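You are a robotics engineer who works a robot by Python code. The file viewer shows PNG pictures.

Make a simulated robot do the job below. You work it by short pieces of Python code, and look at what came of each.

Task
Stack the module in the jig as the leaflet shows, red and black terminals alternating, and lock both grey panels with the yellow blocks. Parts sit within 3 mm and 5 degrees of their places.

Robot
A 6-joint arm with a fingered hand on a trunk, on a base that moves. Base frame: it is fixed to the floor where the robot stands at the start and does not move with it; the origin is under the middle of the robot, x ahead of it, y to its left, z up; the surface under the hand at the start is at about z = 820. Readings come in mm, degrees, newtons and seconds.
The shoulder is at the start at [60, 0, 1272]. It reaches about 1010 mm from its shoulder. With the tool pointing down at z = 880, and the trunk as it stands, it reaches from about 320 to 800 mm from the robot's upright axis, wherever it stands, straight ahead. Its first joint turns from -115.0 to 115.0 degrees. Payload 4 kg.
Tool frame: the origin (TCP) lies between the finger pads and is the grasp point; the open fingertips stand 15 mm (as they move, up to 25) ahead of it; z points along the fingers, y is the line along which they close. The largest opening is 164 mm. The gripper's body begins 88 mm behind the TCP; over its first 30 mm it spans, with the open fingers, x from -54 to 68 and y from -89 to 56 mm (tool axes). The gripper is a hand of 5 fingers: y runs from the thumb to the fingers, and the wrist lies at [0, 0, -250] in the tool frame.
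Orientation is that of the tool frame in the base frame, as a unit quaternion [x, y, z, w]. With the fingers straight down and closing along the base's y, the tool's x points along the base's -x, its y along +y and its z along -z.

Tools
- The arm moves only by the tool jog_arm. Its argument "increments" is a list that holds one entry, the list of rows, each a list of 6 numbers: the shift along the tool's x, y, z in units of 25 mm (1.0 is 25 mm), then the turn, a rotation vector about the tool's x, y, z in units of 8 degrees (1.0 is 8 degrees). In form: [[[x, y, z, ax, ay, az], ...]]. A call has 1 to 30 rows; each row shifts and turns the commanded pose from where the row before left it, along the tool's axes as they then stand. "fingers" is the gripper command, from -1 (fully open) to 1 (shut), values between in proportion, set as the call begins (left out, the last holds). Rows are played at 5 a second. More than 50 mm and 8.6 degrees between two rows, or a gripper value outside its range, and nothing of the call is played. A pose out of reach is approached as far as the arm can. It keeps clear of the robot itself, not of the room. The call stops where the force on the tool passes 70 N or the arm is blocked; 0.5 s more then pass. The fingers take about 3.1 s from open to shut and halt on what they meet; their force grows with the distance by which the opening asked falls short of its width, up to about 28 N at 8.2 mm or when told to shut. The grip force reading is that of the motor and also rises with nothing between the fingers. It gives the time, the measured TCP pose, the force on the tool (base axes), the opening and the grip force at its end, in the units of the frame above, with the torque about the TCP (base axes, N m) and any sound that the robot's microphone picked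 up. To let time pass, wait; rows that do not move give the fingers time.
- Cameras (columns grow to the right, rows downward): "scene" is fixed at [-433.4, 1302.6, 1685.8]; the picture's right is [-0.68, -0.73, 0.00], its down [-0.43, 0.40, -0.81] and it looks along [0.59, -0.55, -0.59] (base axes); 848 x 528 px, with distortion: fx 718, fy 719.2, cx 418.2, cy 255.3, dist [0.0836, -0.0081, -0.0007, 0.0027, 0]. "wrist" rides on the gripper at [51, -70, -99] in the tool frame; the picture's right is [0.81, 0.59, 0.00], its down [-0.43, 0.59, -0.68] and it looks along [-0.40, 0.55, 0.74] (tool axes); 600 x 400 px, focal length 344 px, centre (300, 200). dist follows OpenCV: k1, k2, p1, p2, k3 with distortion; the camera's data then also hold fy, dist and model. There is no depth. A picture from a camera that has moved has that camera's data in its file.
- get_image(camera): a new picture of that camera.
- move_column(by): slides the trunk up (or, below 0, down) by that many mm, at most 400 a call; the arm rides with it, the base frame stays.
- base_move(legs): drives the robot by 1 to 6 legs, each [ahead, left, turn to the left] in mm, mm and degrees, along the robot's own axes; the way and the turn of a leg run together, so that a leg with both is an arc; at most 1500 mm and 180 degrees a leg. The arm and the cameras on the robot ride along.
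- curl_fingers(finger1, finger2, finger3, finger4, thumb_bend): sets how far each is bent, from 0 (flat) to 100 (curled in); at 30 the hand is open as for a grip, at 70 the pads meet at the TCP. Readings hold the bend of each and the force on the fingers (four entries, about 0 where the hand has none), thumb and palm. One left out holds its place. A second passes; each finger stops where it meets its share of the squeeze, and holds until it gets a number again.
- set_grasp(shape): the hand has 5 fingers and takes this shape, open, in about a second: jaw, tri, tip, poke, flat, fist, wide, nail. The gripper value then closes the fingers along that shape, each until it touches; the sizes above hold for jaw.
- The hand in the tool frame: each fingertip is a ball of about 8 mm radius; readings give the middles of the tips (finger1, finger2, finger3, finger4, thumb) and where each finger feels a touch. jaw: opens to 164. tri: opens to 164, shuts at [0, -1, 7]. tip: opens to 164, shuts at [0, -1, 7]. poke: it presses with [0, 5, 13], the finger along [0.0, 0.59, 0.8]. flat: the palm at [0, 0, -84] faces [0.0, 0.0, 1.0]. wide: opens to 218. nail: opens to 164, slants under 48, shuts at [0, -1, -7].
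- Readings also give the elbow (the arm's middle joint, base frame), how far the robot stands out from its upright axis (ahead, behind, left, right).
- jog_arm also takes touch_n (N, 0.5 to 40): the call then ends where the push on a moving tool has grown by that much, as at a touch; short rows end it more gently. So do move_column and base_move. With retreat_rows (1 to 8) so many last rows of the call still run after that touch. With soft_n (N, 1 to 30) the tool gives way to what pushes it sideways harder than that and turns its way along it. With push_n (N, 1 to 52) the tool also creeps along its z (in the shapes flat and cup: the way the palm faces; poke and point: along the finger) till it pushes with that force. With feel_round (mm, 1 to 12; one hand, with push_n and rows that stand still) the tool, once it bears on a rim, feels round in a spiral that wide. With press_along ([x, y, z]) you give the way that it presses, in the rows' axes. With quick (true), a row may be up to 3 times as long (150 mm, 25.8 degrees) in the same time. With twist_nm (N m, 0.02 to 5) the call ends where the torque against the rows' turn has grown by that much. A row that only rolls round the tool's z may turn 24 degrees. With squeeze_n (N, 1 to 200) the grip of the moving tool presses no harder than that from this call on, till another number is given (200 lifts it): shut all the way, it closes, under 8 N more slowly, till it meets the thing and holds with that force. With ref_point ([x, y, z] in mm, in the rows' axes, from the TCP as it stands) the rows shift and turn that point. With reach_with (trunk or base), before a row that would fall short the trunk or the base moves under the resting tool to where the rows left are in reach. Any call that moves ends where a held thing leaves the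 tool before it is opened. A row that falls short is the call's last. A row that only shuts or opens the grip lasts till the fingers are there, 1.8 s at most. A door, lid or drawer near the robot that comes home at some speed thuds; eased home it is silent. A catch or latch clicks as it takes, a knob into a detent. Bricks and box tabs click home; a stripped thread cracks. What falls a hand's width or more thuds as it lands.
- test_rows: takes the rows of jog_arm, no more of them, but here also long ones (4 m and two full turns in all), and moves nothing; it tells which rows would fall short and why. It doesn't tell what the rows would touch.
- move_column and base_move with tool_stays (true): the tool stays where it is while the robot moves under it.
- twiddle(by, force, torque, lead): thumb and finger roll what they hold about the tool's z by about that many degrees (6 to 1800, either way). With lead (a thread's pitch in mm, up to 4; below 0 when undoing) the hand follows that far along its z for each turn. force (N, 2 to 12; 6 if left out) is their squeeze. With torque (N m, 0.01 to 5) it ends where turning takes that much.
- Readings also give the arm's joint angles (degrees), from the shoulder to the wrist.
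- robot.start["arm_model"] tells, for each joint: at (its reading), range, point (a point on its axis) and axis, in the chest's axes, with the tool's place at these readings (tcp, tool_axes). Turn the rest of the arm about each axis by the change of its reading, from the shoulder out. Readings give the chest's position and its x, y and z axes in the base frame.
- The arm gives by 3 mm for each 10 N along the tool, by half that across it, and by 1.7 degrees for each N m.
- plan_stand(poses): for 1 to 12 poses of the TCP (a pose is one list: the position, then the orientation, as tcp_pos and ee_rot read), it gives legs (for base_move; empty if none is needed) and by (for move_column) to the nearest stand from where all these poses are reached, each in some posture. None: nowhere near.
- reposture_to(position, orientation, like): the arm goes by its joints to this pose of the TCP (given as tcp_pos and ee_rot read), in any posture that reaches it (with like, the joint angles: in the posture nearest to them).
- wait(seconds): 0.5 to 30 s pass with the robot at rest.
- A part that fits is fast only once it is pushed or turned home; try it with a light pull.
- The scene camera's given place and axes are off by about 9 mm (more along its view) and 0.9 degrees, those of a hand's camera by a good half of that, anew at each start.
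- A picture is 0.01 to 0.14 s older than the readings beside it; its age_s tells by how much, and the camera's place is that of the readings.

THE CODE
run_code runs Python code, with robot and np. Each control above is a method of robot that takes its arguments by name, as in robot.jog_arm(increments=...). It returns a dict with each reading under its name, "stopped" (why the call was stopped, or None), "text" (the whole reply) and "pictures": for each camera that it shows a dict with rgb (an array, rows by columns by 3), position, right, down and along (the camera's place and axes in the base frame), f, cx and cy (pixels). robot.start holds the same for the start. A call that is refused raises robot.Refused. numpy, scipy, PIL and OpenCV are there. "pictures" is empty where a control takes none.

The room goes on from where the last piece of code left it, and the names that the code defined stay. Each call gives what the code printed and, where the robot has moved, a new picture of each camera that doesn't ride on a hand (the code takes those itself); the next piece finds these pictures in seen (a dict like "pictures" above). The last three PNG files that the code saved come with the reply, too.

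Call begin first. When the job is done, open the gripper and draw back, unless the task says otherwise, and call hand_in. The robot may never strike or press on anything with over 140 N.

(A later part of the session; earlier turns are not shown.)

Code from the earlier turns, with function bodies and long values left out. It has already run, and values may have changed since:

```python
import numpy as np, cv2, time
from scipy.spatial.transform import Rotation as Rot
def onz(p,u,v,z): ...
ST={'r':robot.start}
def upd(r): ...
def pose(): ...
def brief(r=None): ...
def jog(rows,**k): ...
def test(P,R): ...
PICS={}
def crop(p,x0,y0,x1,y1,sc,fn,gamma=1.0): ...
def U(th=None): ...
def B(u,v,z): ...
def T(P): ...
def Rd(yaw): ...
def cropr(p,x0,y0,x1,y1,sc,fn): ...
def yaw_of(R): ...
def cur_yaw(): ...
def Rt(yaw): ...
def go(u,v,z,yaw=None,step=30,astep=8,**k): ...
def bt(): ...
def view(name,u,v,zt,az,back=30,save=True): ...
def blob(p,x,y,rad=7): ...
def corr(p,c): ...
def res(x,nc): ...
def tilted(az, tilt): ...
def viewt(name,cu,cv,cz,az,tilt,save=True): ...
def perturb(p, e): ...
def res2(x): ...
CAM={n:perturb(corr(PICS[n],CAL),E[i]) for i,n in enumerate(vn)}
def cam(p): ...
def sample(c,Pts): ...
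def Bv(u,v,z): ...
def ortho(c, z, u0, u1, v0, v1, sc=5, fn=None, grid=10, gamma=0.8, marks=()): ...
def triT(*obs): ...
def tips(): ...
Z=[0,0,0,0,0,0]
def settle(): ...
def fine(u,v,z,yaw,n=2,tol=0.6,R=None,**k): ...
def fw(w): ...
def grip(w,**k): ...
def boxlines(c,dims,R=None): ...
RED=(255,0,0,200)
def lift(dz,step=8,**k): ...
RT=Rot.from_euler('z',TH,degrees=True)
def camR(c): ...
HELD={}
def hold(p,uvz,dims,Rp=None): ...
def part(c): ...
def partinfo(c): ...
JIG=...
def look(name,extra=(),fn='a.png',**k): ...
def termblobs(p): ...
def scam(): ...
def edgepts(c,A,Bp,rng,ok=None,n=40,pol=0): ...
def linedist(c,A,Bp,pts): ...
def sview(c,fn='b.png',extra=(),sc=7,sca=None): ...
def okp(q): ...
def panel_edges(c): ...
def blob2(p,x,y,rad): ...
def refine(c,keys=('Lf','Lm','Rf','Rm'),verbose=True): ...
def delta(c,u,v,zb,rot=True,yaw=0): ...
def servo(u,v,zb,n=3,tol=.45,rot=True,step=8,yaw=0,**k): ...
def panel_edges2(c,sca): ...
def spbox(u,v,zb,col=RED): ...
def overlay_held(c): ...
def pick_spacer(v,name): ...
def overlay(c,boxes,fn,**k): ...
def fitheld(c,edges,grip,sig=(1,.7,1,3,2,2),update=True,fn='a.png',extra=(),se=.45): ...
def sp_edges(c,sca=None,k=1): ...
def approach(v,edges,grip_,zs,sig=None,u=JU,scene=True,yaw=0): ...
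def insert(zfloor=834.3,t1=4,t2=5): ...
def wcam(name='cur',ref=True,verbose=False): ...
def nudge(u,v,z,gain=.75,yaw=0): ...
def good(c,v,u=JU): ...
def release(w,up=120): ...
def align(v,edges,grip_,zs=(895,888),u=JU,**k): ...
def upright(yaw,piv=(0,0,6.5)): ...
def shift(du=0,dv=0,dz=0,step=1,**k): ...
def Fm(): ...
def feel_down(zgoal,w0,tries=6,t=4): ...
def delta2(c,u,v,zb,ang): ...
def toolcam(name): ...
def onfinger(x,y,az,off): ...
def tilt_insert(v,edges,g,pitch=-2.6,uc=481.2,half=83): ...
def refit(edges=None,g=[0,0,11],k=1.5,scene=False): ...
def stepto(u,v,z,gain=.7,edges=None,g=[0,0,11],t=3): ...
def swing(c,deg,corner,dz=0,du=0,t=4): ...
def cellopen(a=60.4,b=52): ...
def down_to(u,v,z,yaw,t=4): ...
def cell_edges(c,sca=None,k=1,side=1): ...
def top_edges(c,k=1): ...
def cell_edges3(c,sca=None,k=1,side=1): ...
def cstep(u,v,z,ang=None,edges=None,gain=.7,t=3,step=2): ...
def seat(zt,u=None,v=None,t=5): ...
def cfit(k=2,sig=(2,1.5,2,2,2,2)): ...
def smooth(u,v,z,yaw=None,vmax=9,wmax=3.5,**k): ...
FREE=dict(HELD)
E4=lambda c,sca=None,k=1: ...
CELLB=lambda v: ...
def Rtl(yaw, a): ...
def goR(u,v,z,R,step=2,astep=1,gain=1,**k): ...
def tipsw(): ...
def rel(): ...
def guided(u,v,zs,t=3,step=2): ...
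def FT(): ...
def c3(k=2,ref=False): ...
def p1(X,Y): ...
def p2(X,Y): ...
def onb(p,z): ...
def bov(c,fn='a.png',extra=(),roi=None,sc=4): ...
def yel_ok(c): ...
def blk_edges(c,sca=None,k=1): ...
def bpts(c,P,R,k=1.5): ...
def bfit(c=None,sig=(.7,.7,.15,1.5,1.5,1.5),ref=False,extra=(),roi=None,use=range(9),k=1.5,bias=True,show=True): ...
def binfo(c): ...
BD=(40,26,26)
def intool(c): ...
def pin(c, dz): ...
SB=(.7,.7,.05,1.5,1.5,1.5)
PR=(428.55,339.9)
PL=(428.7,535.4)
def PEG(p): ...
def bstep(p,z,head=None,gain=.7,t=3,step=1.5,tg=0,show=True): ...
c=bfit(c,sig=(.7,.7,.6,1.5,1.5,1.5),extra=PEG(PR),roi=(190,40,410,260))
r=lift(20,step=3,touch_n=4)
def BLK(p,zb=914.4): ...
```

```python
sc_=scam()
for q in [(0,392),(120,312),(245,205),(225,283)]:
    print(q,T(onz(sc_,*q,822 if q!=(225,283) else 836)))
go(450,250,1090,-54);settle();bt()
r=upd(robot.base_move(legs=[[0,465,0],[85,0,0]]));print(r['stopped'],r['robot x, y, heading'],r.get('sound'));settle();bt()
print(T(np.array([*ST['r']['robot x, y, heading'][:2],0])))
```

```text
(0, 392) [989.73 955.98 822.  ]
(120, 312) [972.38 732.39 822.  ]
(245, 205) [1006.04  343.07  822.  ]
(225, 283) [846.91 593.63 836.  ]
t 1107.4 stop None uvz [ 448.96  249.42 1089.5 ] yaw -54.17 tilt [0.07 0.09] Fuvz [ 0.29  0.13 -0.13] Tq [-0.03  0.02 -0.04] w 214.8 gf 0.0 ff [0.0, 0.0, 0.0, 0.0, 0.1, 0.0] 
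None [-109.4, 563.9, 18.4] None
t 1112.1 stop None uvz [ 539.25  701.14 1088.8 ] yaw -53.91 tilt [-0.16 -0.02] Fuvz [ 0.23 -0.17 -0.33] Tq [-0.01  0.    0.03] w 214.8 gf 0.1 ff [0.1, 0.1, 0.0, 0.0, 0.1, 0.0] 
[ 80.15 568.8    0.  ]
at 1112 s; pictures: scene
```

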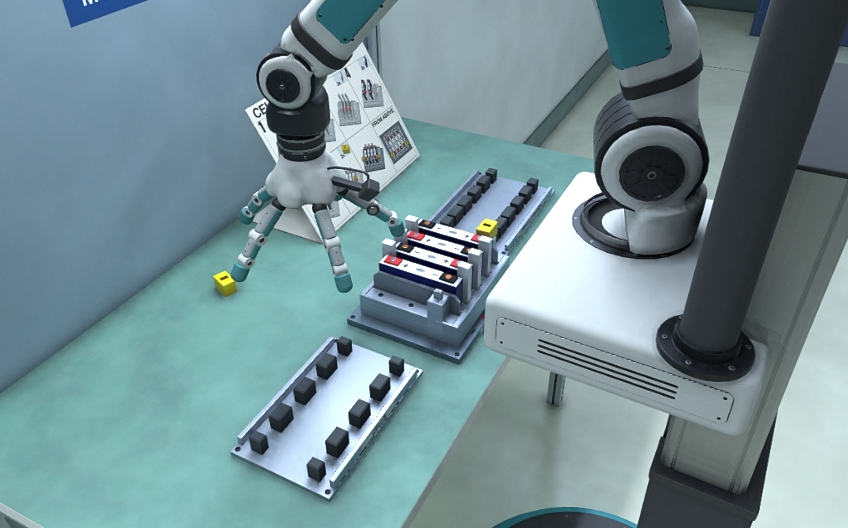

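```python
for nm,q in (('pl2',(350,360.5)),('pl2',(400,360.5)),('br2',(370,358))):
    print(T(onz(cam(nm),*q,822)))
go(740,600,1000,-74)
view('ya1',846.6,592.7,905,-20,back=50)
view('ya2',846.6,592.7,905,70,back=25) if T(onz(cam('pl2'),350,360.5,822))[0]>985 else None
print(ST['r']['joint angles'])
```

```text
[985.31 639.79 822.  ]
[985.26 738.03 822.  ]
[983.77 480.58 822.  ]
t 1116.3 stop None uvz [800.16 608.97 903.7 ] yaw -73.77 tilt [-0.32  0.01] Fuvz [ 0.03 -0.2   0.07] Tq [ 0.02 -0.01 -0.04] w 214.8 gf 0.1 ff [0.0, 0.0, 0.0, 0.0, 0.1, 0.0] 
t 1119.8 stop None uvz [839.12 567.95 905.7 ] yaw 15.66 tilt [ 0.23 -0.01] Fuvz [-0.28  0.2  -0.08] Tq [ 0.03 -0.    0.  ] w 214.8 gf 0.1 ff [0.0, 0.0, 0.0, 0.0, 0.0, 0.0] 
[-0.3, 69.0, 0.0, 56.7, 0.0, 53.8, -105.9]
at 1120 s; pictures: scene, ya1.png, ya2.png
```

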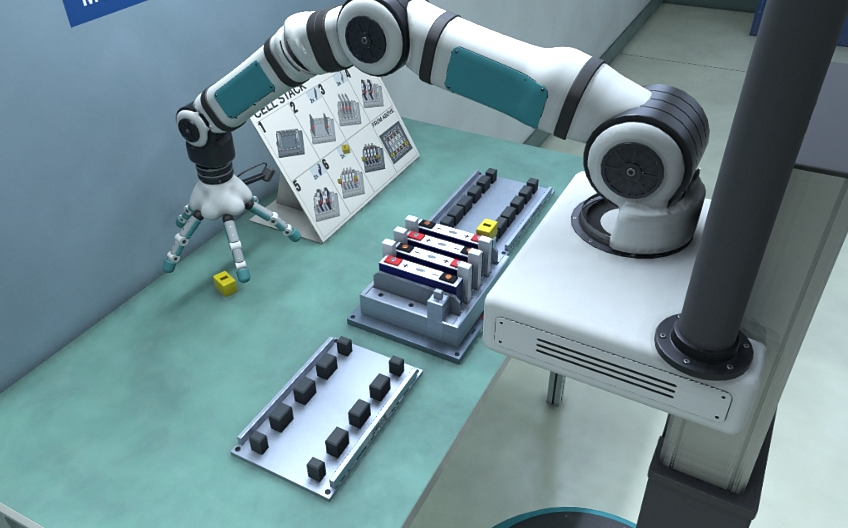

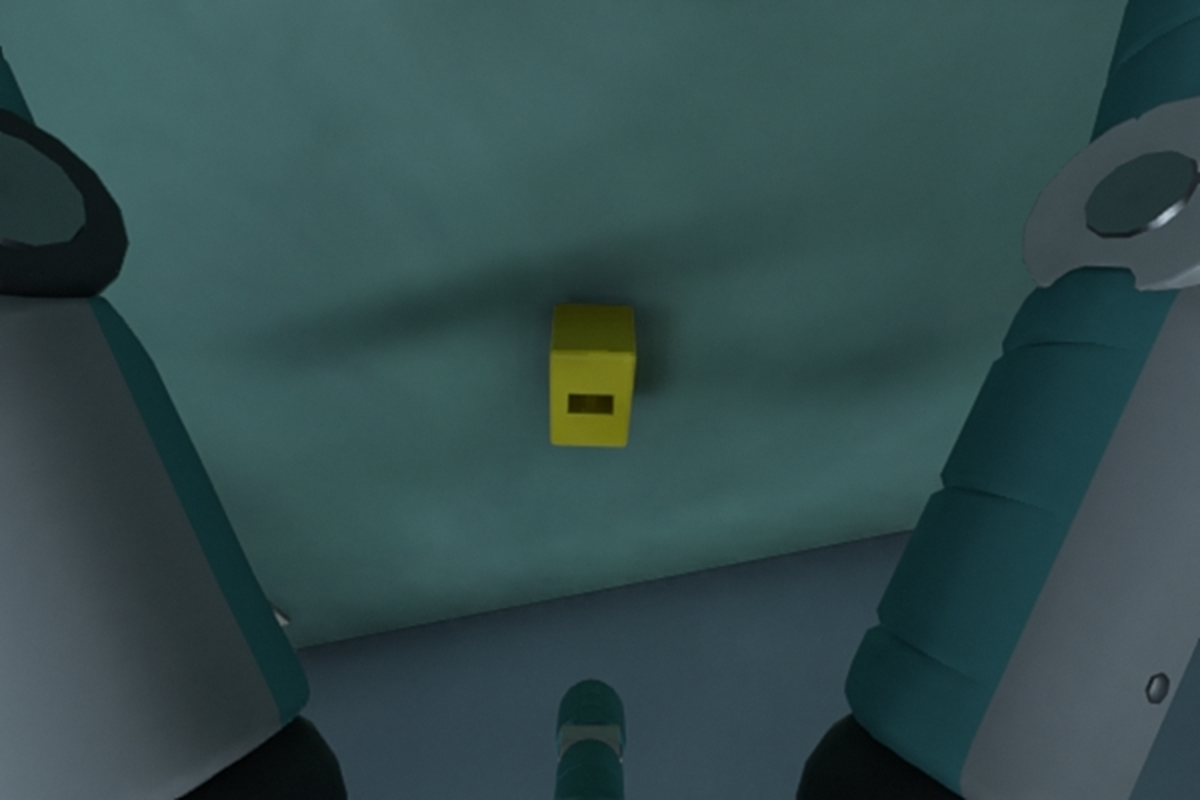

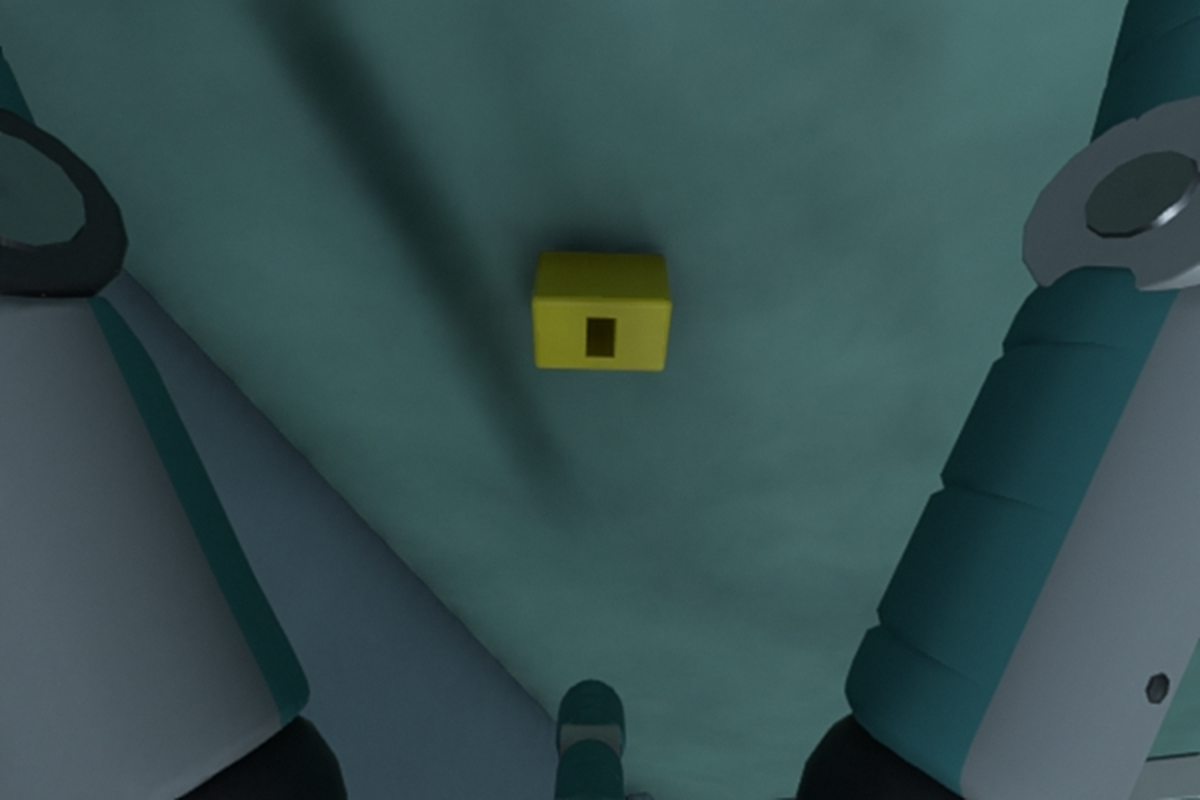

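```python
crop(PICS['ya1'],260,145,335,230,11,'a.png',gamma=.6)
crop(PICS['ya2'],258,118,346,194,11,'b.png',gamma=.6)
```

```text
at 1120 s; pictures: a.png, b.png
```

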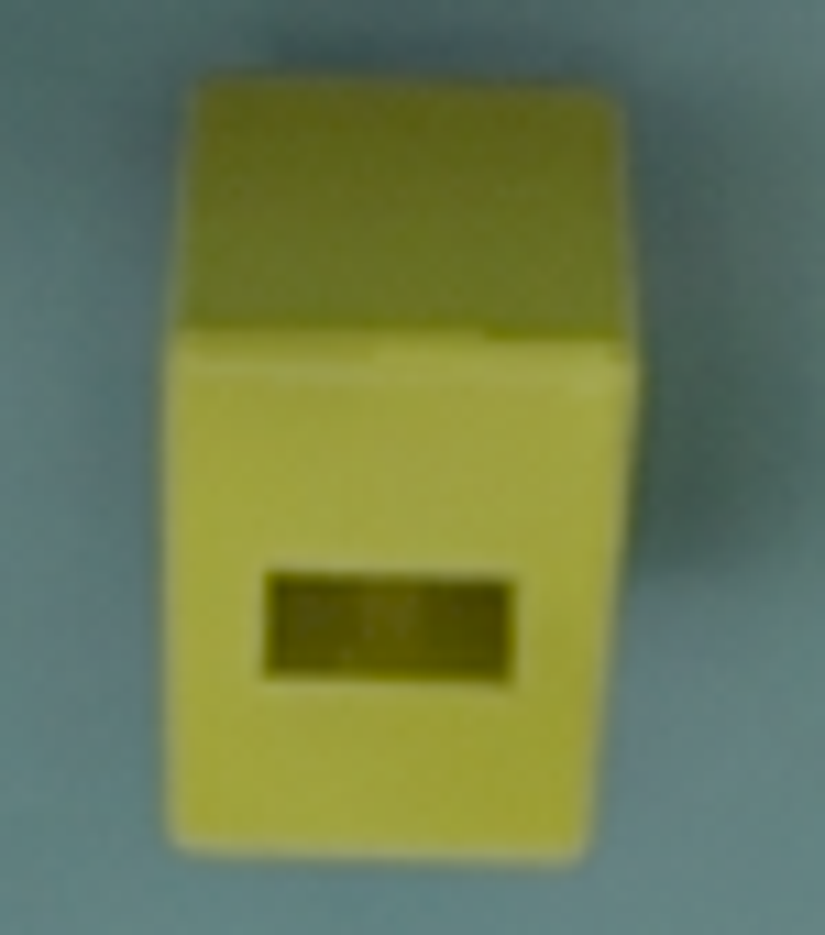

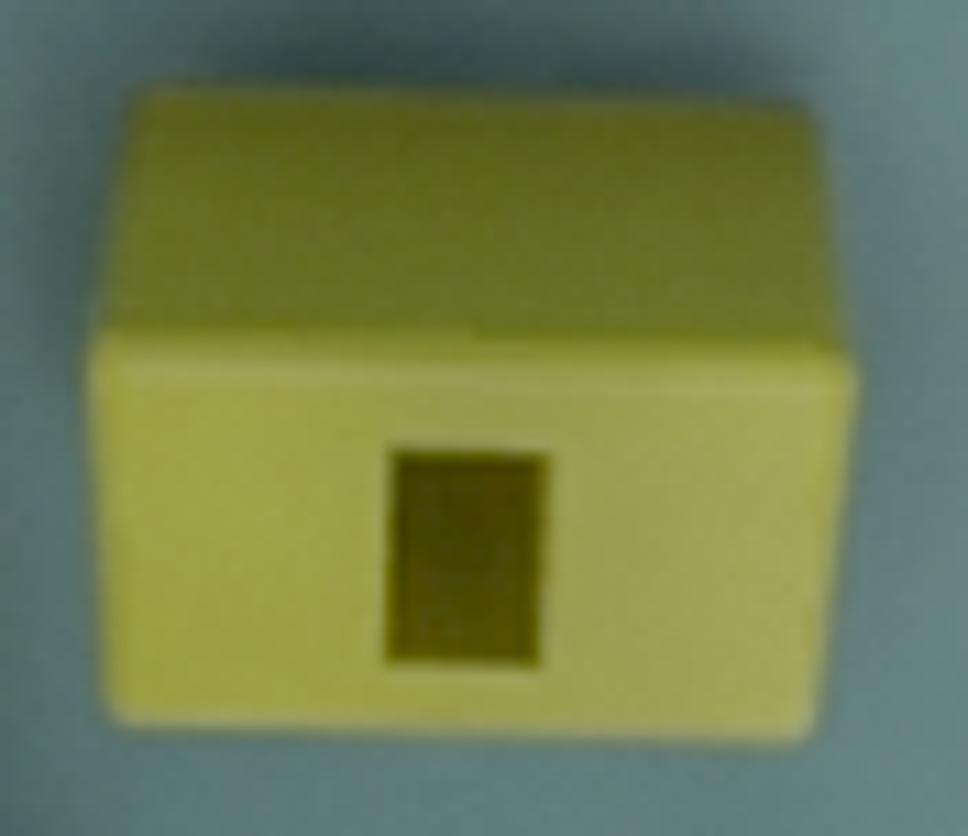

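```python
def p1(X,Y): return ('ya1',2*(260+X/11),2*(145+Y/11))
def p2(X,Y): return ('ya2',2*(258+X/11),2*(118+Y/11))
S=[]
for n,a,b in [('-a-n',(263,570),(552,451)),('-a+n',(518,578),(543,668)),('+a-n',(260,680),(387,447)),('+a+n',(515,688),(383,665))]:
    X,e=triT(p1(*a),p2(*b));S.append(X);print(n,X,e)
S=np.array(S);c0=S.mean(0);print(c0);zt=c0[2]
def hd(pa,pb,z):
    A=T(onz(cam(pa[0]),pa[1]/2,pa[2]/2,z));Bq=T(onz(cam(pb[0]),pb[1]/2,pb[2]/2,z));d=Bq-A;return np.degrees(np.arctan2(d[1],d[0]))
print(hd(p2(780,745),p2(150,728),zt),hd(p2(780,103),p2(160,86),822),hd(p1(200,857),p1(560,867),zt)-90,hd(p1(163,400),p1(165,820),zt),hd(p1(640,400),p1(594,820),zt))
HA=-22.0
ea=np.array([np.cos(np.radians(HA)),np.sin(np.radians(HA)),0]);eb=np.array([-ea[1],ea[0],0])
for H in (26,28):
    print(H,'ya1 bottom',[onb(p1(*q),zt-H) for q in [(220,74),(590,88)]],'ya2 bottom',[onb(p2(*q),zt-H) for q in [(160,86),(780,103)]])
print('far',[onb(p1(*q),zt) for q in [(200,857),(560,867)]],[onb(p2(*q),zt) for q in [(150,728),(780,745)]])
print('sides',[onb(p1(*q),zt-1.5) for q in [(163,400),(640,400)]],[onb(p2(*q),zt-1.5) for q in [(87,400),(858,400)]])
```

```text
-a-n [840.46 587.74 847.23] [0.34 0.34]
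-a+n [845.67 601.27 847.34] [0.36 0.36]
+a-n [848.44 584.52 847.25] [0.27 0.27]
+a+n [853.96 598.31 847.09] [0.37 0.37]
[847.13 592.96 847.22]
-21.71380168996859 -21.575679343560953 -21.46060866501756 -21.93372181144057 -22.219933364153285
26 ya1 bottom [array([-19.97, -10.87]), array([-20.04,  11.07])] ya2 bottom [array([ 17.69, -13.35]), array([-17.29, -13.6 ])]
28 ya1 bottom [array([-18.62, -10.96]), array([-18.69,  11.22])] ya2 bottom [array([ 17.84, -12.18]), array([-17.5 , -12.44])]
far [array([ 19.63, -10.6 ]), array([19.42, 11.41])] [array([17.03, 12.02]), array([-18.16,  11.84])]
sides [array([-14.83, -12.86]), array([-16.11,  13.46])] [array([19.98, -8.91]), array([-20.29, -10.49])]
at 1120 s; pictures: none, as the robot has not moved
```

```python
HA=-21.8
ea=np.array([np.cos(np.radians(HA)),np.sin(np.radians(HA)),0]);eb=np.array([-ea[1],ea[0],0])
go(820,590,915,HA);upd(robot.set_grasp(shape='tri'));grip(40,squeeze_n=10)
g=c0+3*ea+2.3*eb
go(g[0],g[1],878,HA,step=10);fine(g[0],g[1],878,HA);bt();tips()
Rb=RT*Rot.from_euler('z',HA+180,degrees=True)
ok=down_to(g[0],g[1],849,HA);print(ok)
c=wcam(ref=False);hold('cur',(c0[0],c0[1],848.2-13),BD,Rb)
c=bfit(c,sig=(2,2,.01,.01,.01,.3),k=2.5);intool(c)
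cb=binfo(c)[0];g=cb+3*ea+2.3*eb;print(g,T(pose()[0]))
```

```text
t 1129.5 stop None uvz [850.16 593.87 877.  ] yaw -21.98 tilt [-0.4  -0.09] Fuvz [-0.28 -0.27 -0.14] Tq [ 0.01 -0.01  0.  ] w 39.8 gf 0.1 ff [0.0, 0.1, 0.1, 0.0, 0.0, 0.1] 
tri w 39.8 bend [0.0, 60.0, 60.0, 9.0, 60.0] tips [[112.7, -37.4, -11.9], [15.3, 22.1, 7.7], [-15.7, 22.9, 7.2], [-108.1, -35.4, -8.0], [0.4, -28.0, 5.5]]
t 1134.5 stop None uvz [849.16 594.64 849.4 ] yaw -21.98 tilt [0.08 0.21] Fuvz [-0.27  0.03  0.11] Tq [0.   0.01 0.02] w 39.8 gf 0.1 ff [0.1, 0.0, 0.1, 0.0, 0.0, 0.1] 
True
fit [1.07 0.41 0.   0.   0.   0.12] n [34, 40, 40, 40, 40, 40, 40, 40, 40] res [-0.3  0.  -0.1 -0.4 -0.4  0.  -0.1 -0.1  0.3]
block bottom [845.98 592.97 822.2 ] [0. 0.] 158.32434699778025
centre in tool [ 2.32 -2.79 14.19]
[849.62 594.   822.2 ] [849.16 594.64 849.4 ]
at 1135 s; pictures: scene, a.png
```

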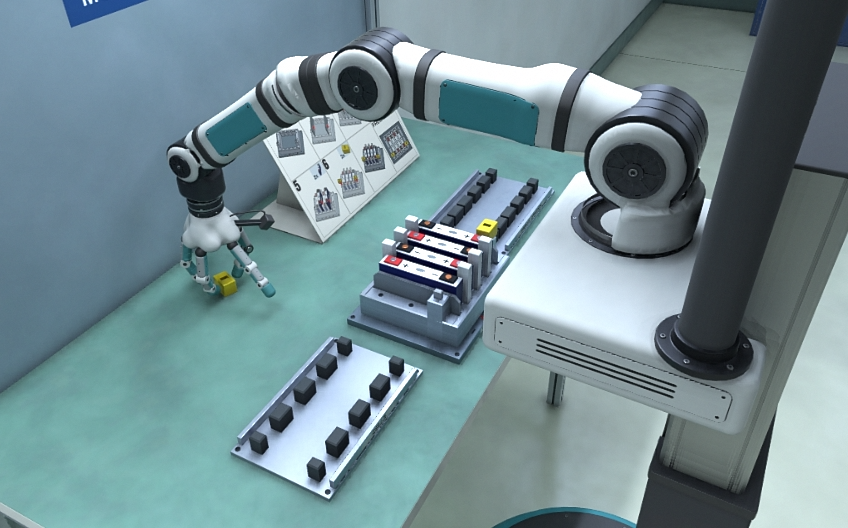

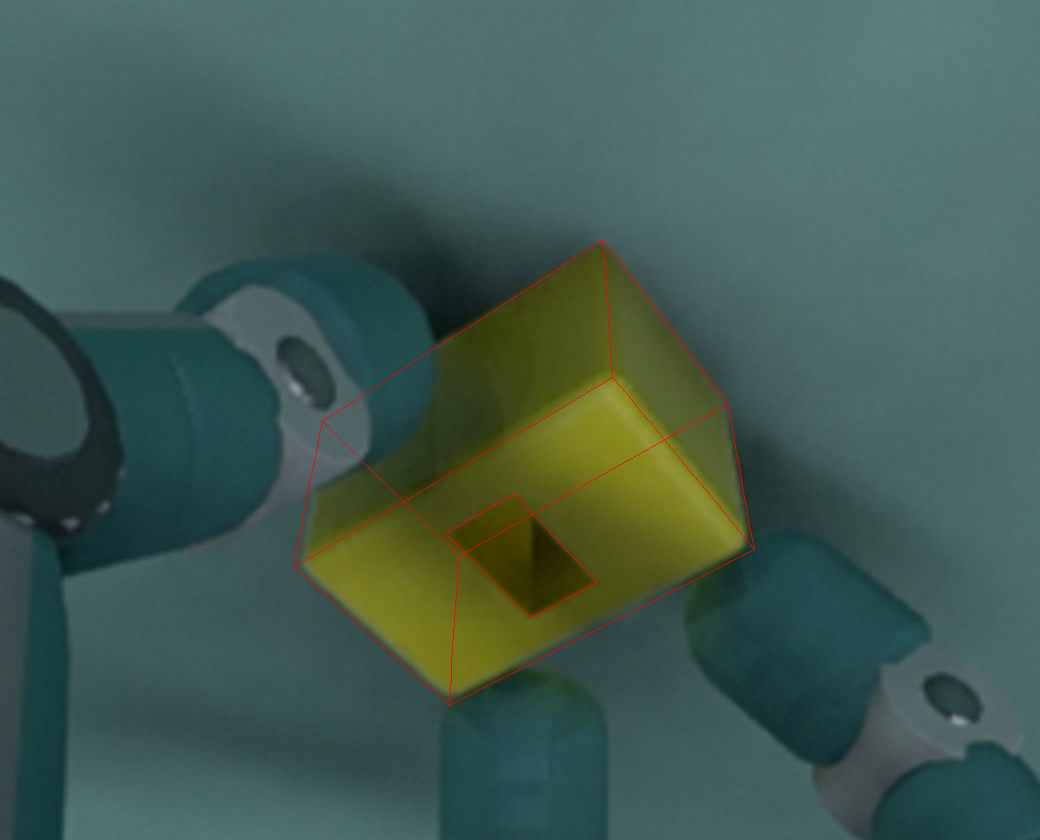

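```python
jog([Z],fingers=1,squeeze_n=10);jog([Z]*3);settle();bt();tips()
DZ2=pose()[0][2]-835.2
c=wcam(ref=False);hold('cur',(cb[0],cb[1],848.2-13),BD,Rb);c=bfit(c,sig=(2,2,.05,1,1,2),k=2.5,show=False);intool(c)
lift(20,step=3);print(Fm());bt();tips()
c=bfit(sig=SB,k=2,show=False);intool(c);pin(c,DZ2);c=bfit(c,sig=SB);intool(c);FREE.update(HELD)
go(800,620,1030,step=15);go(560,690,1060,step=20);settle();bt()
```

```text
t 1137.3 stop None uvz [849.42 595.08 849.  ] yaw -21.98 tilt [-0.07  0.15] Fuvz [ 0.04 -0.1  -0.09] Tq [ 0.01  0.02 -0.01] w 25.7 gf 9.7 ff [0.1, 4.7, 4.7, 0.0, 9.5, 0.0] 
tri w 25.7 bend [27.0, 65.0, 65.0, 16.0, 63.0] tips [[90.4, -28.4, 5.6], [11.4, 16.5, 6.1], [-11.2, 15.5, 5.9], [-99.7, -32.2, 0.1], [-0.3, -22.5, 6.8]]
fit [-0.43 -0.74  0.04 -0.26 -0.52  0.67] n [34, 40, 40, 40, 40, 40, 40, 40, 14] res [-0.39  0.15  0.25 -0.5  -1.1  -0.05 -0.2   0.05 -0.  ]
block bottom [846.53 593.65 822.24] [ 0.39 -0.43] 158.8731388456355
centre in tool [ 2.   -2.49 13.76]
[-0.    0.28 -0.62]
t 1140.4 stop None uvz [850.32 594.03 869.7 ] yaw -21.98 tilt [-0.03  0.25] Fuvz [-0.    0.28 -0.62] Tq [ 0.02  0.02 -0.02] w 25.3 gf 9.8 ff [0.0, 5.2, 5.2, 0.1, 10.7, 0.0] 
tri w 25.3 bend [28.0, 65.0, 65.0, 27.0, 63.0] tips [[88.2, -29.1, 5.1], [12.1, 15.1, 6.0], [-11.0, 15.2, 5.9], [-89.7, -28.9, 5.1], [-0.3, -22.5, 6.8]]
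fit [ 0.14  0.26  0.04  0.52 -0.29  0.19] n [33, 40, 40, 40, 40, 40, 40, 40, 38] res [-0.4   0.1   0.35 -0.3  -1.1  -0.1  -0.25 -0.1   0.  ]
block bottom [847.76 591.8  842.36] [ 0.7  -0.02] 159.0951180895511
centre in tool [ 1.37 -3.03 14.33]
fit [-0.01  0.07  0.04 -0.    0.31 -0.45] n [33, 40, 40, 40, 40, 40, 40, 40, 38] res [-0.21  0.05  0.24 -0.35 -0.7  -0.1  -0.1  -0.2   0.1 ]
block bottom [847.49 591.48 842.93] [0.41 0.09] 158.64215197355097
centre in tool [ 1.57 -3.42 13.76]
t 1147.0 stop None uvz [ 559.07  688.07 1060.7 ] yaw -21.64 tilt [-0.32  0.12] Fuvz [-0.05 -0.17 -0.56] Tq [0.   0.01 0.  ] w 25.0 gf 10.0 ff [0.1, 4.9, 5.4, 0.0, 10.4, 0.0]
at 1147 s; pictures: scene, a.png
```

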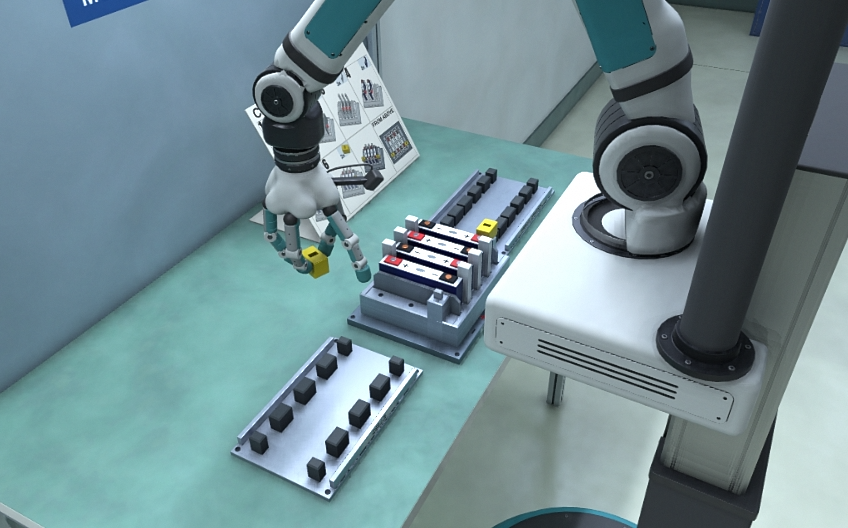

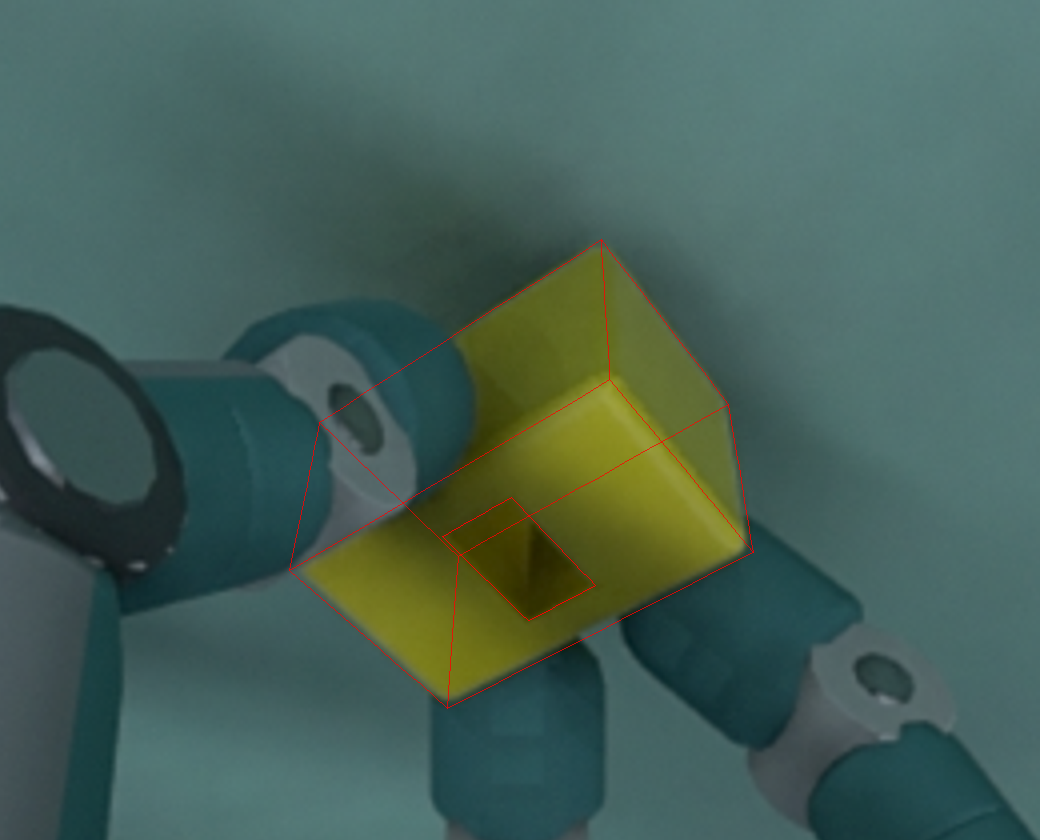

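```python
r=upd(robot.base_move(legs=[[-90,0,0],[0,-200,0]]));print(r['stopped'],r['robot x, y, heading'],r.get('sound'));settle();bt()
go(PL[0]-3,PL[1]+1.6,1030,89.5,step=15);settle();bt();print(ST['r']['joint angles'])
go(PL[0]-3,PL[1]+1.6,987,89.5,step=8);settle();bt();tips()
c=wcam(verbose=True);HELD.update(FREE);c=bfit(c,sig=SB,extra=PEG(PL)+JIG,roi=(170,0,430,260));intool(c)
```

```text
None [-129.1, 346.4, 18.4] None
t 1150.2 stop None uvz [ 469.9   489.59 1060.5 ] yaw -21.41 tilt [ 0.18 -0.19] Fuvz [ 0.22  0.06 -0.56] Tq [0.01 0.02 0.01] w 25.0 gf 10.0 ff [0.1, 5.3, 5.6, 0.1, 10.9, 0.0] 
t 1153.8 stop None uvz [ 425.27  537.21 1029.6 ] yaw 89.14 tilt [-0.36  0.31] Fuvz [-0.05 -0.05 -0.73] Tq [-0.01  0.01 -0.01] w 25.0 gf 10.2 ff [0.0, 5.3, 5.6, 0.0, 10.9, 0.0] 
[-24.0, 18.7, 0.0, 127.1, 0.6, 34.2, -156.2]
t 1156.0 stop None uvz [425.61 536.36 986.6 ] yaw 89.81 tilt [ 0.27 -0.37] Fuvz [-0.22  0.34 -0.58] Tq [-0.03  0.02  0.03] w 24.7 gf 10.6 ff [0.0, 5.6, 5.2, 0.1, 10.9, 0.1] 
tri w 24.7 bend [28.0, 65.0, 64.0, 27.0, 63.0] tips [[88.2, -29.1, 5.1], [12.1, 15.0, 6.9], [-12.6, 14.5, 7.8], [-89.7, -28.9, 5.1], [-0.3, -22.5, 6.8]]
  hole Lm [-0.32  0.66  0.  ]
fit [-0.1   0.24  0.03  0.61  0.18 -0.04] n [32, 40, 40, 39, 40, 17, 40, 28, 40] res [-0.3   0.01  0.15 -0.1  -0.19 -0.3   0.2   0.2  -0.1 ]
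block bottom [429.83 534.46 959.07] [-1.4   0.55] -89.61832852215964
centre in tool [ 1.67 -3.85 14.57]
at 1156 s; pictures: scene, a.png
```

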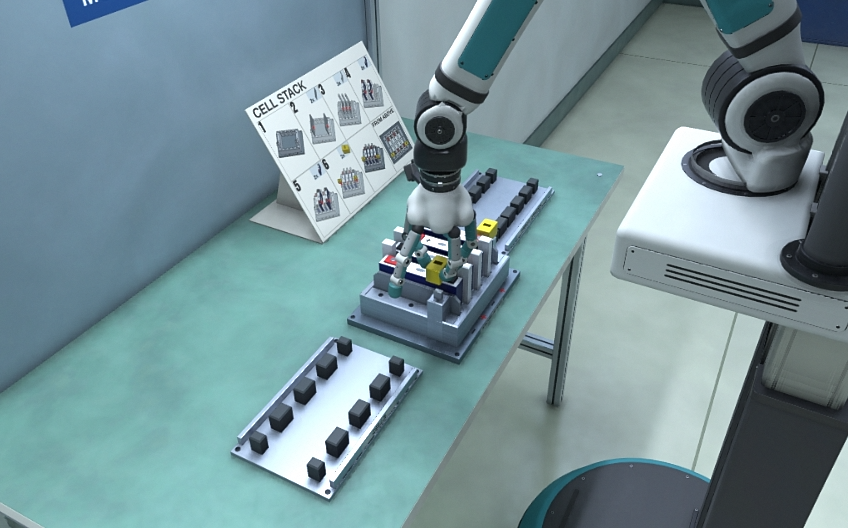

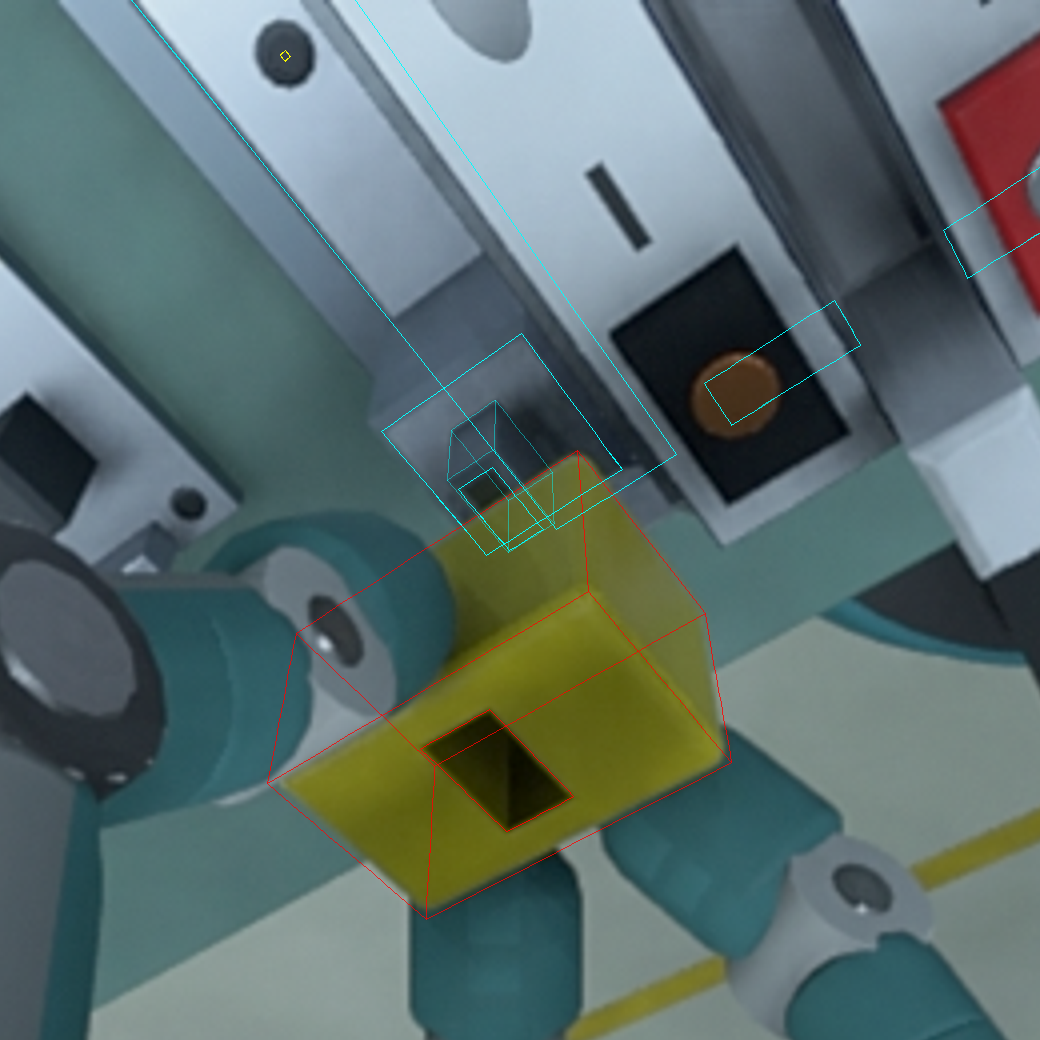

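```python
jog([Z]*4,squeeze_n=3.5);settle();bt();tips()
c=wcam();HELD.update(FREE);c=bfit(c,sig=SB,show=False);c=bfit(c,sig=SB,show=False);intool(c);FREE.update(HELD)
PLa=(PL[0]-.35,PL[1]+.3)
s,c=bstep(PLa,944,head=-90,tg=.5,show=False)
s,c=bstep(PLa,936,show=False)
s,c=bstep(PLa,933,step=.8)
```

```text
t 1157.7 stop None uvz [425.7  536.32 986.7 ] yaw 89.81 tilt [ 0.27 -0.37] Fuvz [-0.09 -0.3  -0.27] Tq [-0.02  0.03  0.02] w 26.1 gf 3.6 ff [0.0, 2.1, 2.2, 0.0, 4.5, 0.0] 
tri w 26.1 bend [19.0, 64.0, 64.0, 18.0, 63.0] tips [[98.5, -31.8, -0.6], [12.2, 16.4, 7.2], [-11.9, 17.0, 7.1], [-98.3, -31.5, 0.5], [-0.3, -22.5, 6.8]]
fit [ 0.08 -0.35  0.03  0.77  0.17  0.03] n [33, 40, 40, 39, 40, 10, 40, 29, 33] res [-0.3   0.    0.35 -0.1  -0.1  -0.41  0.1   0.2  -0.11]
block bottom [429.32 534.27 959.11] [-1.56  0.56] -89.54502315391613
fit [ 0.02  0.03  0.03  0.03  0.02 -0.04] n [33, 40, 40, 39, 40, 10, 40, 29, 33] res [-0.3   0.    0.35 -0.1  -0.1  -0.41  0.09  0.21 -0.08]
block bottom [429.36 534.26 959.14] [-1.58  0.54] -89.58673070090666
centre in tool [ 1.84 -3.23 14.59]
fit [-0.02  0.01  0.03  0.03 -0.16  0.15] n [33, 40, 40, 39, 40, 21, 40, 40, 40] res [-0.29  0.    0.25 -0.1  -0.1  -0.2   0.2   0.1  -0.1 ]
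block bottom [429.38 534.23 959.17] [-1.61  0.7 ] -89.44222409668674
t 1160.7 stop None uvz [426.01 538.44 971.7 ] yaw 89.30 tilt [-0.16  0.03] Fuvz [-0.1  -0.14 -0.1 ] Tq [ 0.01 -0.   -0.03] w 26.0 gf 3.9 ff [0.0, 2.0, 2.3, 0.1, 4.2, 0.0] 
-- fit [ 0.03  0.13  0.02 -0.35 -0.04 -0.25] n [34, 40, 40, 39, 40, 16, 40, 24, 24] res [-0.3  -0.06  0.16  0.   -0.   -0.28  0.21  0.2  -0.1 ]
block bottom [429.57 536.23 944.62] [-0.91  0.21] -90.40959506826039
fit [ 0.02  0.13  0.02 -0.37 -0.08 -0.19] n [34, 40, 40, 39, 40, 20, 40, 37, 27] res [-0.3  -0.01  0.16  0.01 -0.   -0.2   0.2   0.21 -0.07]
block bottom [429.56 536.22 944.61] [-0.88  0.26] -90.35496519770358
t 1162.8 stop None uvz [425.58 536.89 963.1 ] yaw 89.30 tilt [-0.16  0.03] Fuvz [-0.4  -0.11 -0.35] Tq [-0.01  0.   -0.01] w 26.0 gf 3.7 ff [0.1, 2.0, 2.4, 0.1, 4.2, 0.0] 
-- fit [ 0.06  0.13  0.02  0.25 -0.53 -0.41] n [34, 40, 40, 38, 40, 28, 40, 40, 5] res [-0.11  0.35  0.15  0.2  -0.1  -0.2   0.15  0.2  -0.39]
block bottom [430.08 534.77 935.72] [-1.43  0.75] -90.53948369101951
fit [ 0.07  0.09  0.02  0.75 -0.5  -0.61] n [34, 40, 40, 38, 40, 15, 39, 20, 1] res [-0.1   0.39  0.1   0.2  -0.15 -0.2   0.1   0.1    nan]
block bottom [430.2  534.78 935.72] [-1.93  0.72] -90.73694900213496
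t 1164.6 stop None uvz [423.48 538.47 960.  ] yaw 89.30 tilt [-0.16  0.03] Fuvz [-0.01  0.01 -0.09] Tq [ 0.01 -0.01  0.01] w 26.0 gf 3.0 ff [0.0, 1.5, 2.8, 0.0, 4.3, 0.1] 
-- fit [-0.27 -0.02  0.02  0.26  0.06 -2.33] n [34, 27, 40, 39, 40, 35, 38, 39, 1] res [-0.1   0.2   0.15  0.09 -0.05 -0.2   0.1  -0.     nan]
block bottom [427.72 535.8  933.47] [-1.47  0.13] -92.43914982391881
at 1165 s; pictures: scene, a.png
```

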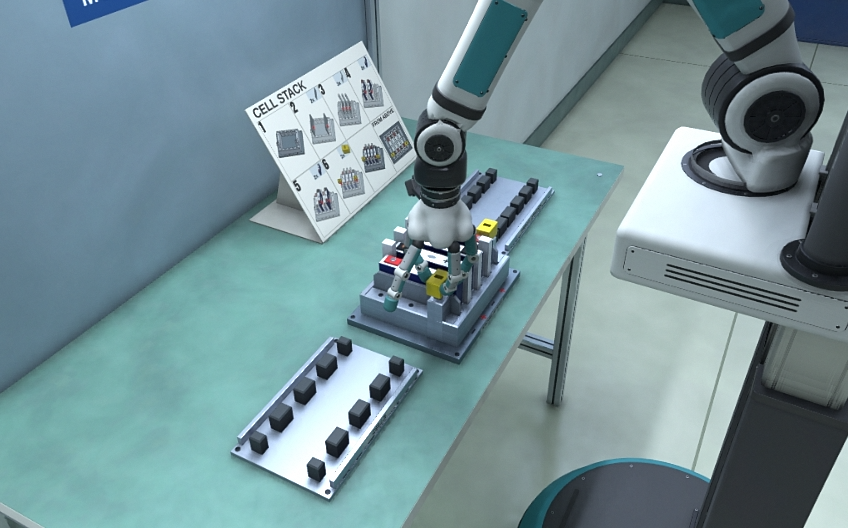

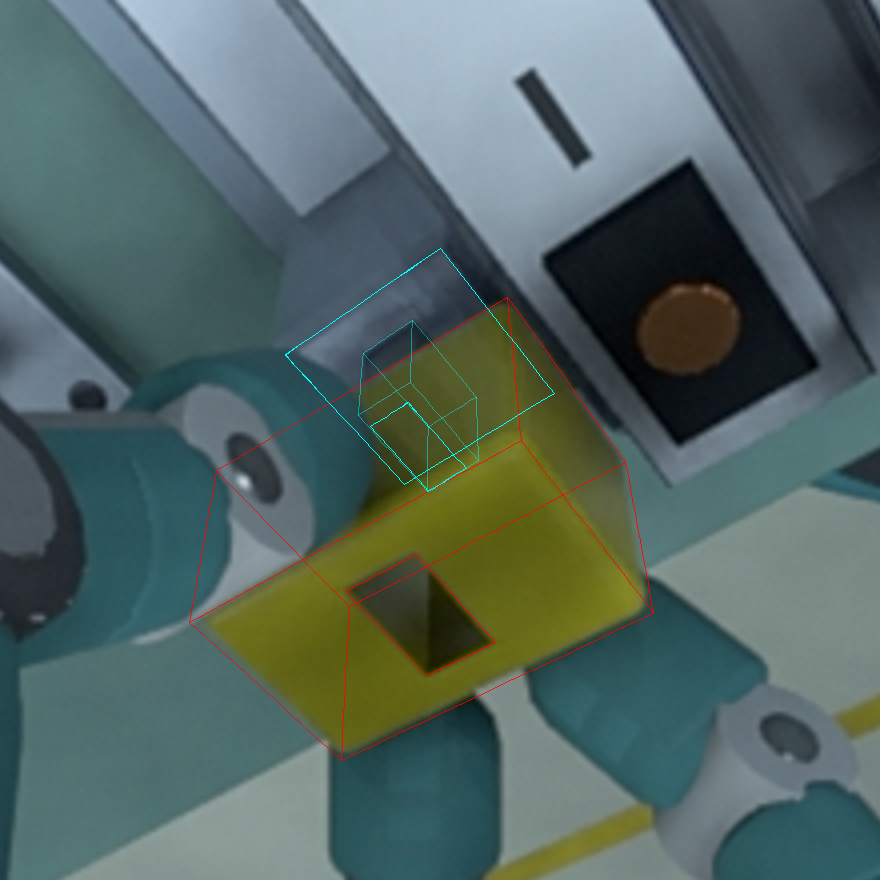

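```python
FREE.update(HELD)
s,c=bstep(PLa,932.5,head=-90,step=.8,show=False);FREE.update(HELD)
b,tl,h=binfo(c)
r=shift((PLa[0]-b[0])*.6,(PLa[1]-b[1])*.6,-7,step=.6,touch_n=2);print(r['stopped'],T(np.array(r['force'])));F=Fm();bt()
c=wcam();HELD.update(FREE);c=bfit(c,sig=SB,extra=PEG(PL),roi=(190,40,410,260));tips()
```

```text
fit [ 0.01  0.01  0.02  0.12  0.03 -0.14] n [34, 27, 40, 39, 40, 36, 38, 40, 1] res [-0.18  0.13  0.15 -0.01 -0.1  -0.21 -0.01 -0.01   nan]
block bottom [427.76 535.8  933.49] [-1.59  0.1 ] -92.57363520534473
t 1166.5 stop None uvz [425.34 538.04 959.1 ] yaw 91.36 tilt [-0.52  0.33] Fuvz [ 0.32  0.27 -0.08] Tq [-0.04 -0.01  0.  ] w 26.8 gf 3.6 ff [0.0, 1.8, 2.2, 0.0, 4.1, 0.1] 
-- fit [ 0.18 -0.16  0.03 -0.   -0.01  1.32] n [34, 40, 40, 39, 40, 34, 36, 40, 0] res [-0.1   0.21  0.25  0.1  -0.2  -0.11  0.1   0.09   nan]
block bottom [428.34 535.82 932.19] [-1.1   0.01] -89.24767859724841
stopped in row 6: the force on the tool changed by as much as was asked; the commanded pose now lies on the row's line, as far along as the tool got [0.98 0.09 1.2 ]
t 1168.6 stop None uvz [425.06 538.13 958.2 ] yaw 91.36 tilt [-0.3   0.21] Fuvz [ 1.09 -0.16  0.47] Tq [-0.02 -0.03 -0.02] w 26.8 gf 2.8 ff [0.0, 1.9, 2.1, 0.0, 4.7, 0.0] 
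fit [-0.05 -0.12  0.05  0.82 -0.4   0.93] n [33, 40, 40, 39, 40, 38, 40, 40, 18] res [-0.52  0.39  0.34  0.01 -0.3  -0.2   0.1   0.3  -0.1 ]
block bottom [427.94 535.73 931.  ] [-1.9   0.27] -88.2314989033363
tri w 26.8 bend [18.0, 64.0, 64.0, 19.0, 63.0] tips [[98.6, -32.3, -0.6], [11.6, 16.6, 5.9], [-11.5, 17.1, 6.5], [-98.6, -31.9, -0.6], [-0.3, -22.5, 6.8]]
at 1169 s; pictures: scene, a.png
```

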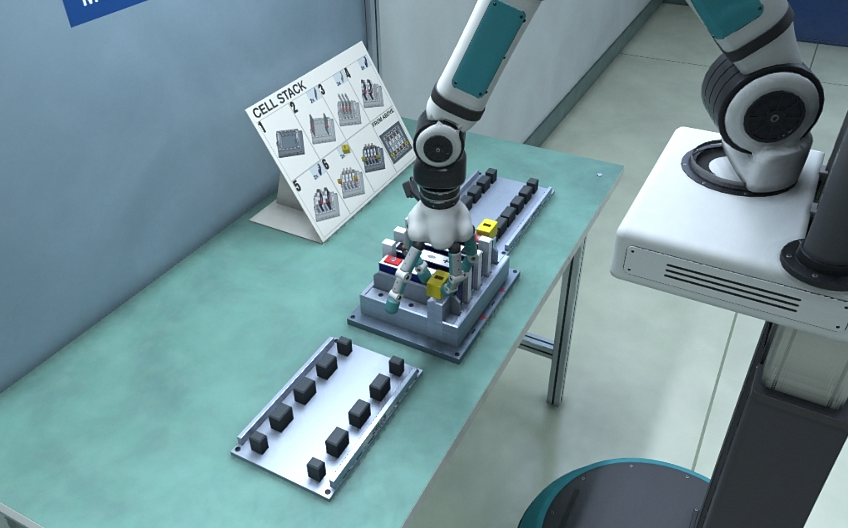

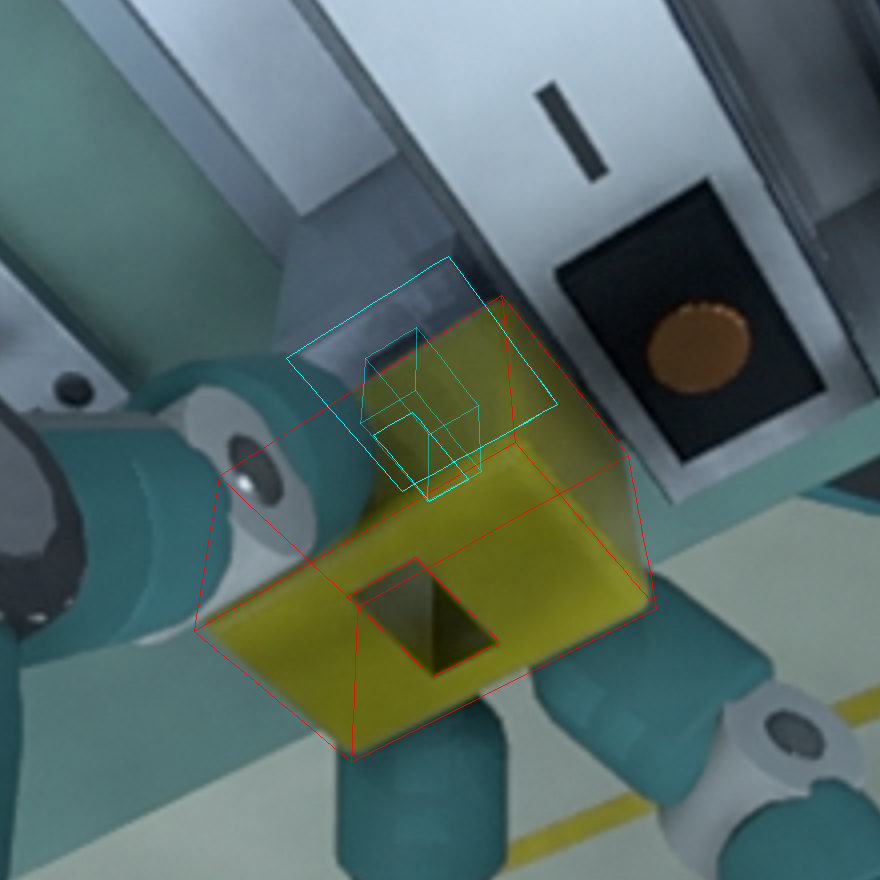

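```python
FREE.update(HELD)
s,c=bstep((PL[0]+.4,PL[1]+.2),932.7,head=-89.8,step=.8,gain=.9,show=False);FREE.update(HELD)
b,tl,h=binfo(c)
r=shift((PL[0]+.3-b[0])*.6,(PL[1]+.2-b[1])*.6,-7,step=.6,touch_n=2.5);print(r['stopped'],T(np.array(r['force'])));F=Fm();bt()
c=wcam();HELD.update(FREE);c=bfit(c,sig=SB,extra=PEG(PL),roi=(190,40,410,260));tips()
```

```text
fit [ 0.02  0.03  0.04  0.03 -0.02  0.03] n [33, 40, 40, 39, 40, 38, 40, 40, 18] res [-0.41  0.4   0.34  0.1  -0.3  -0.2   0.01  0.3  -0.1 ]
block bottom [427.99 535.71 931.05] [-1.93  0.29] -88.20065518141679
t 1170.1 stop None uvz [425.13 538.95 958.1 ] yaw 89.96 tilt [-0.48  0.08] Fuvz [ 0.08 -0.03 -0.62] Tq [0.03 0.01 0.04] w 26.0 gf 4.0 ff [0.0, 1.8, 2.7, 0.0, 4.5, 0.1] 
-- fit [-0.01  0.2   0.03  0.08 -0.65 -1.36] n [34, 39, 40, 39, 40, 32, 40, 40, 2] res [-0.2   0.3   0.15  0.1  -0.2  -0.2   0.1   0.1    nan]
block bottom [428.73 535.93 931.54] [-2.    1.23] -90.90556150201914
None [ 0.53 -0.61 -0.6 ]
t 1173.3 stop None uvz [425.17 537.25 952.8 ] yaw 90.22 tilt [-0.32  0.05] Fuvz [ 0.93  0.37 -0.3 ] Tq [-0.03 -0.04  0.  ] w 26.4 gf 3.6 ff [0.0, 1.6, 2.5, 0.0, 4.9, 0.1] 
fit [ 0.22  0.19  0.02 -1.28  0.46  0.64] n [34, 40, 40, 40, 40, 40, 40, 40, 37] res [-0.2   0.21  0.15  0.2  -0.1  -0.19  0.16  0.3  -0.1 ]
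block bottom [428.65 535.33 926.77] [-0.65  0.75] -90.10310831334972
tri w 26.4 bend [18.0, 64.0, 64.0, 19.0, 63.0] tips [[98.6, -32.3, -0.6], [11.6, 16.6, 5.9], [-12.1, 15.9, 7.6], [-98.6, -31.9, -0.6], [-0.3, -22.5, 6.8]]
at 1173 s; pictures: scene, a.png
```

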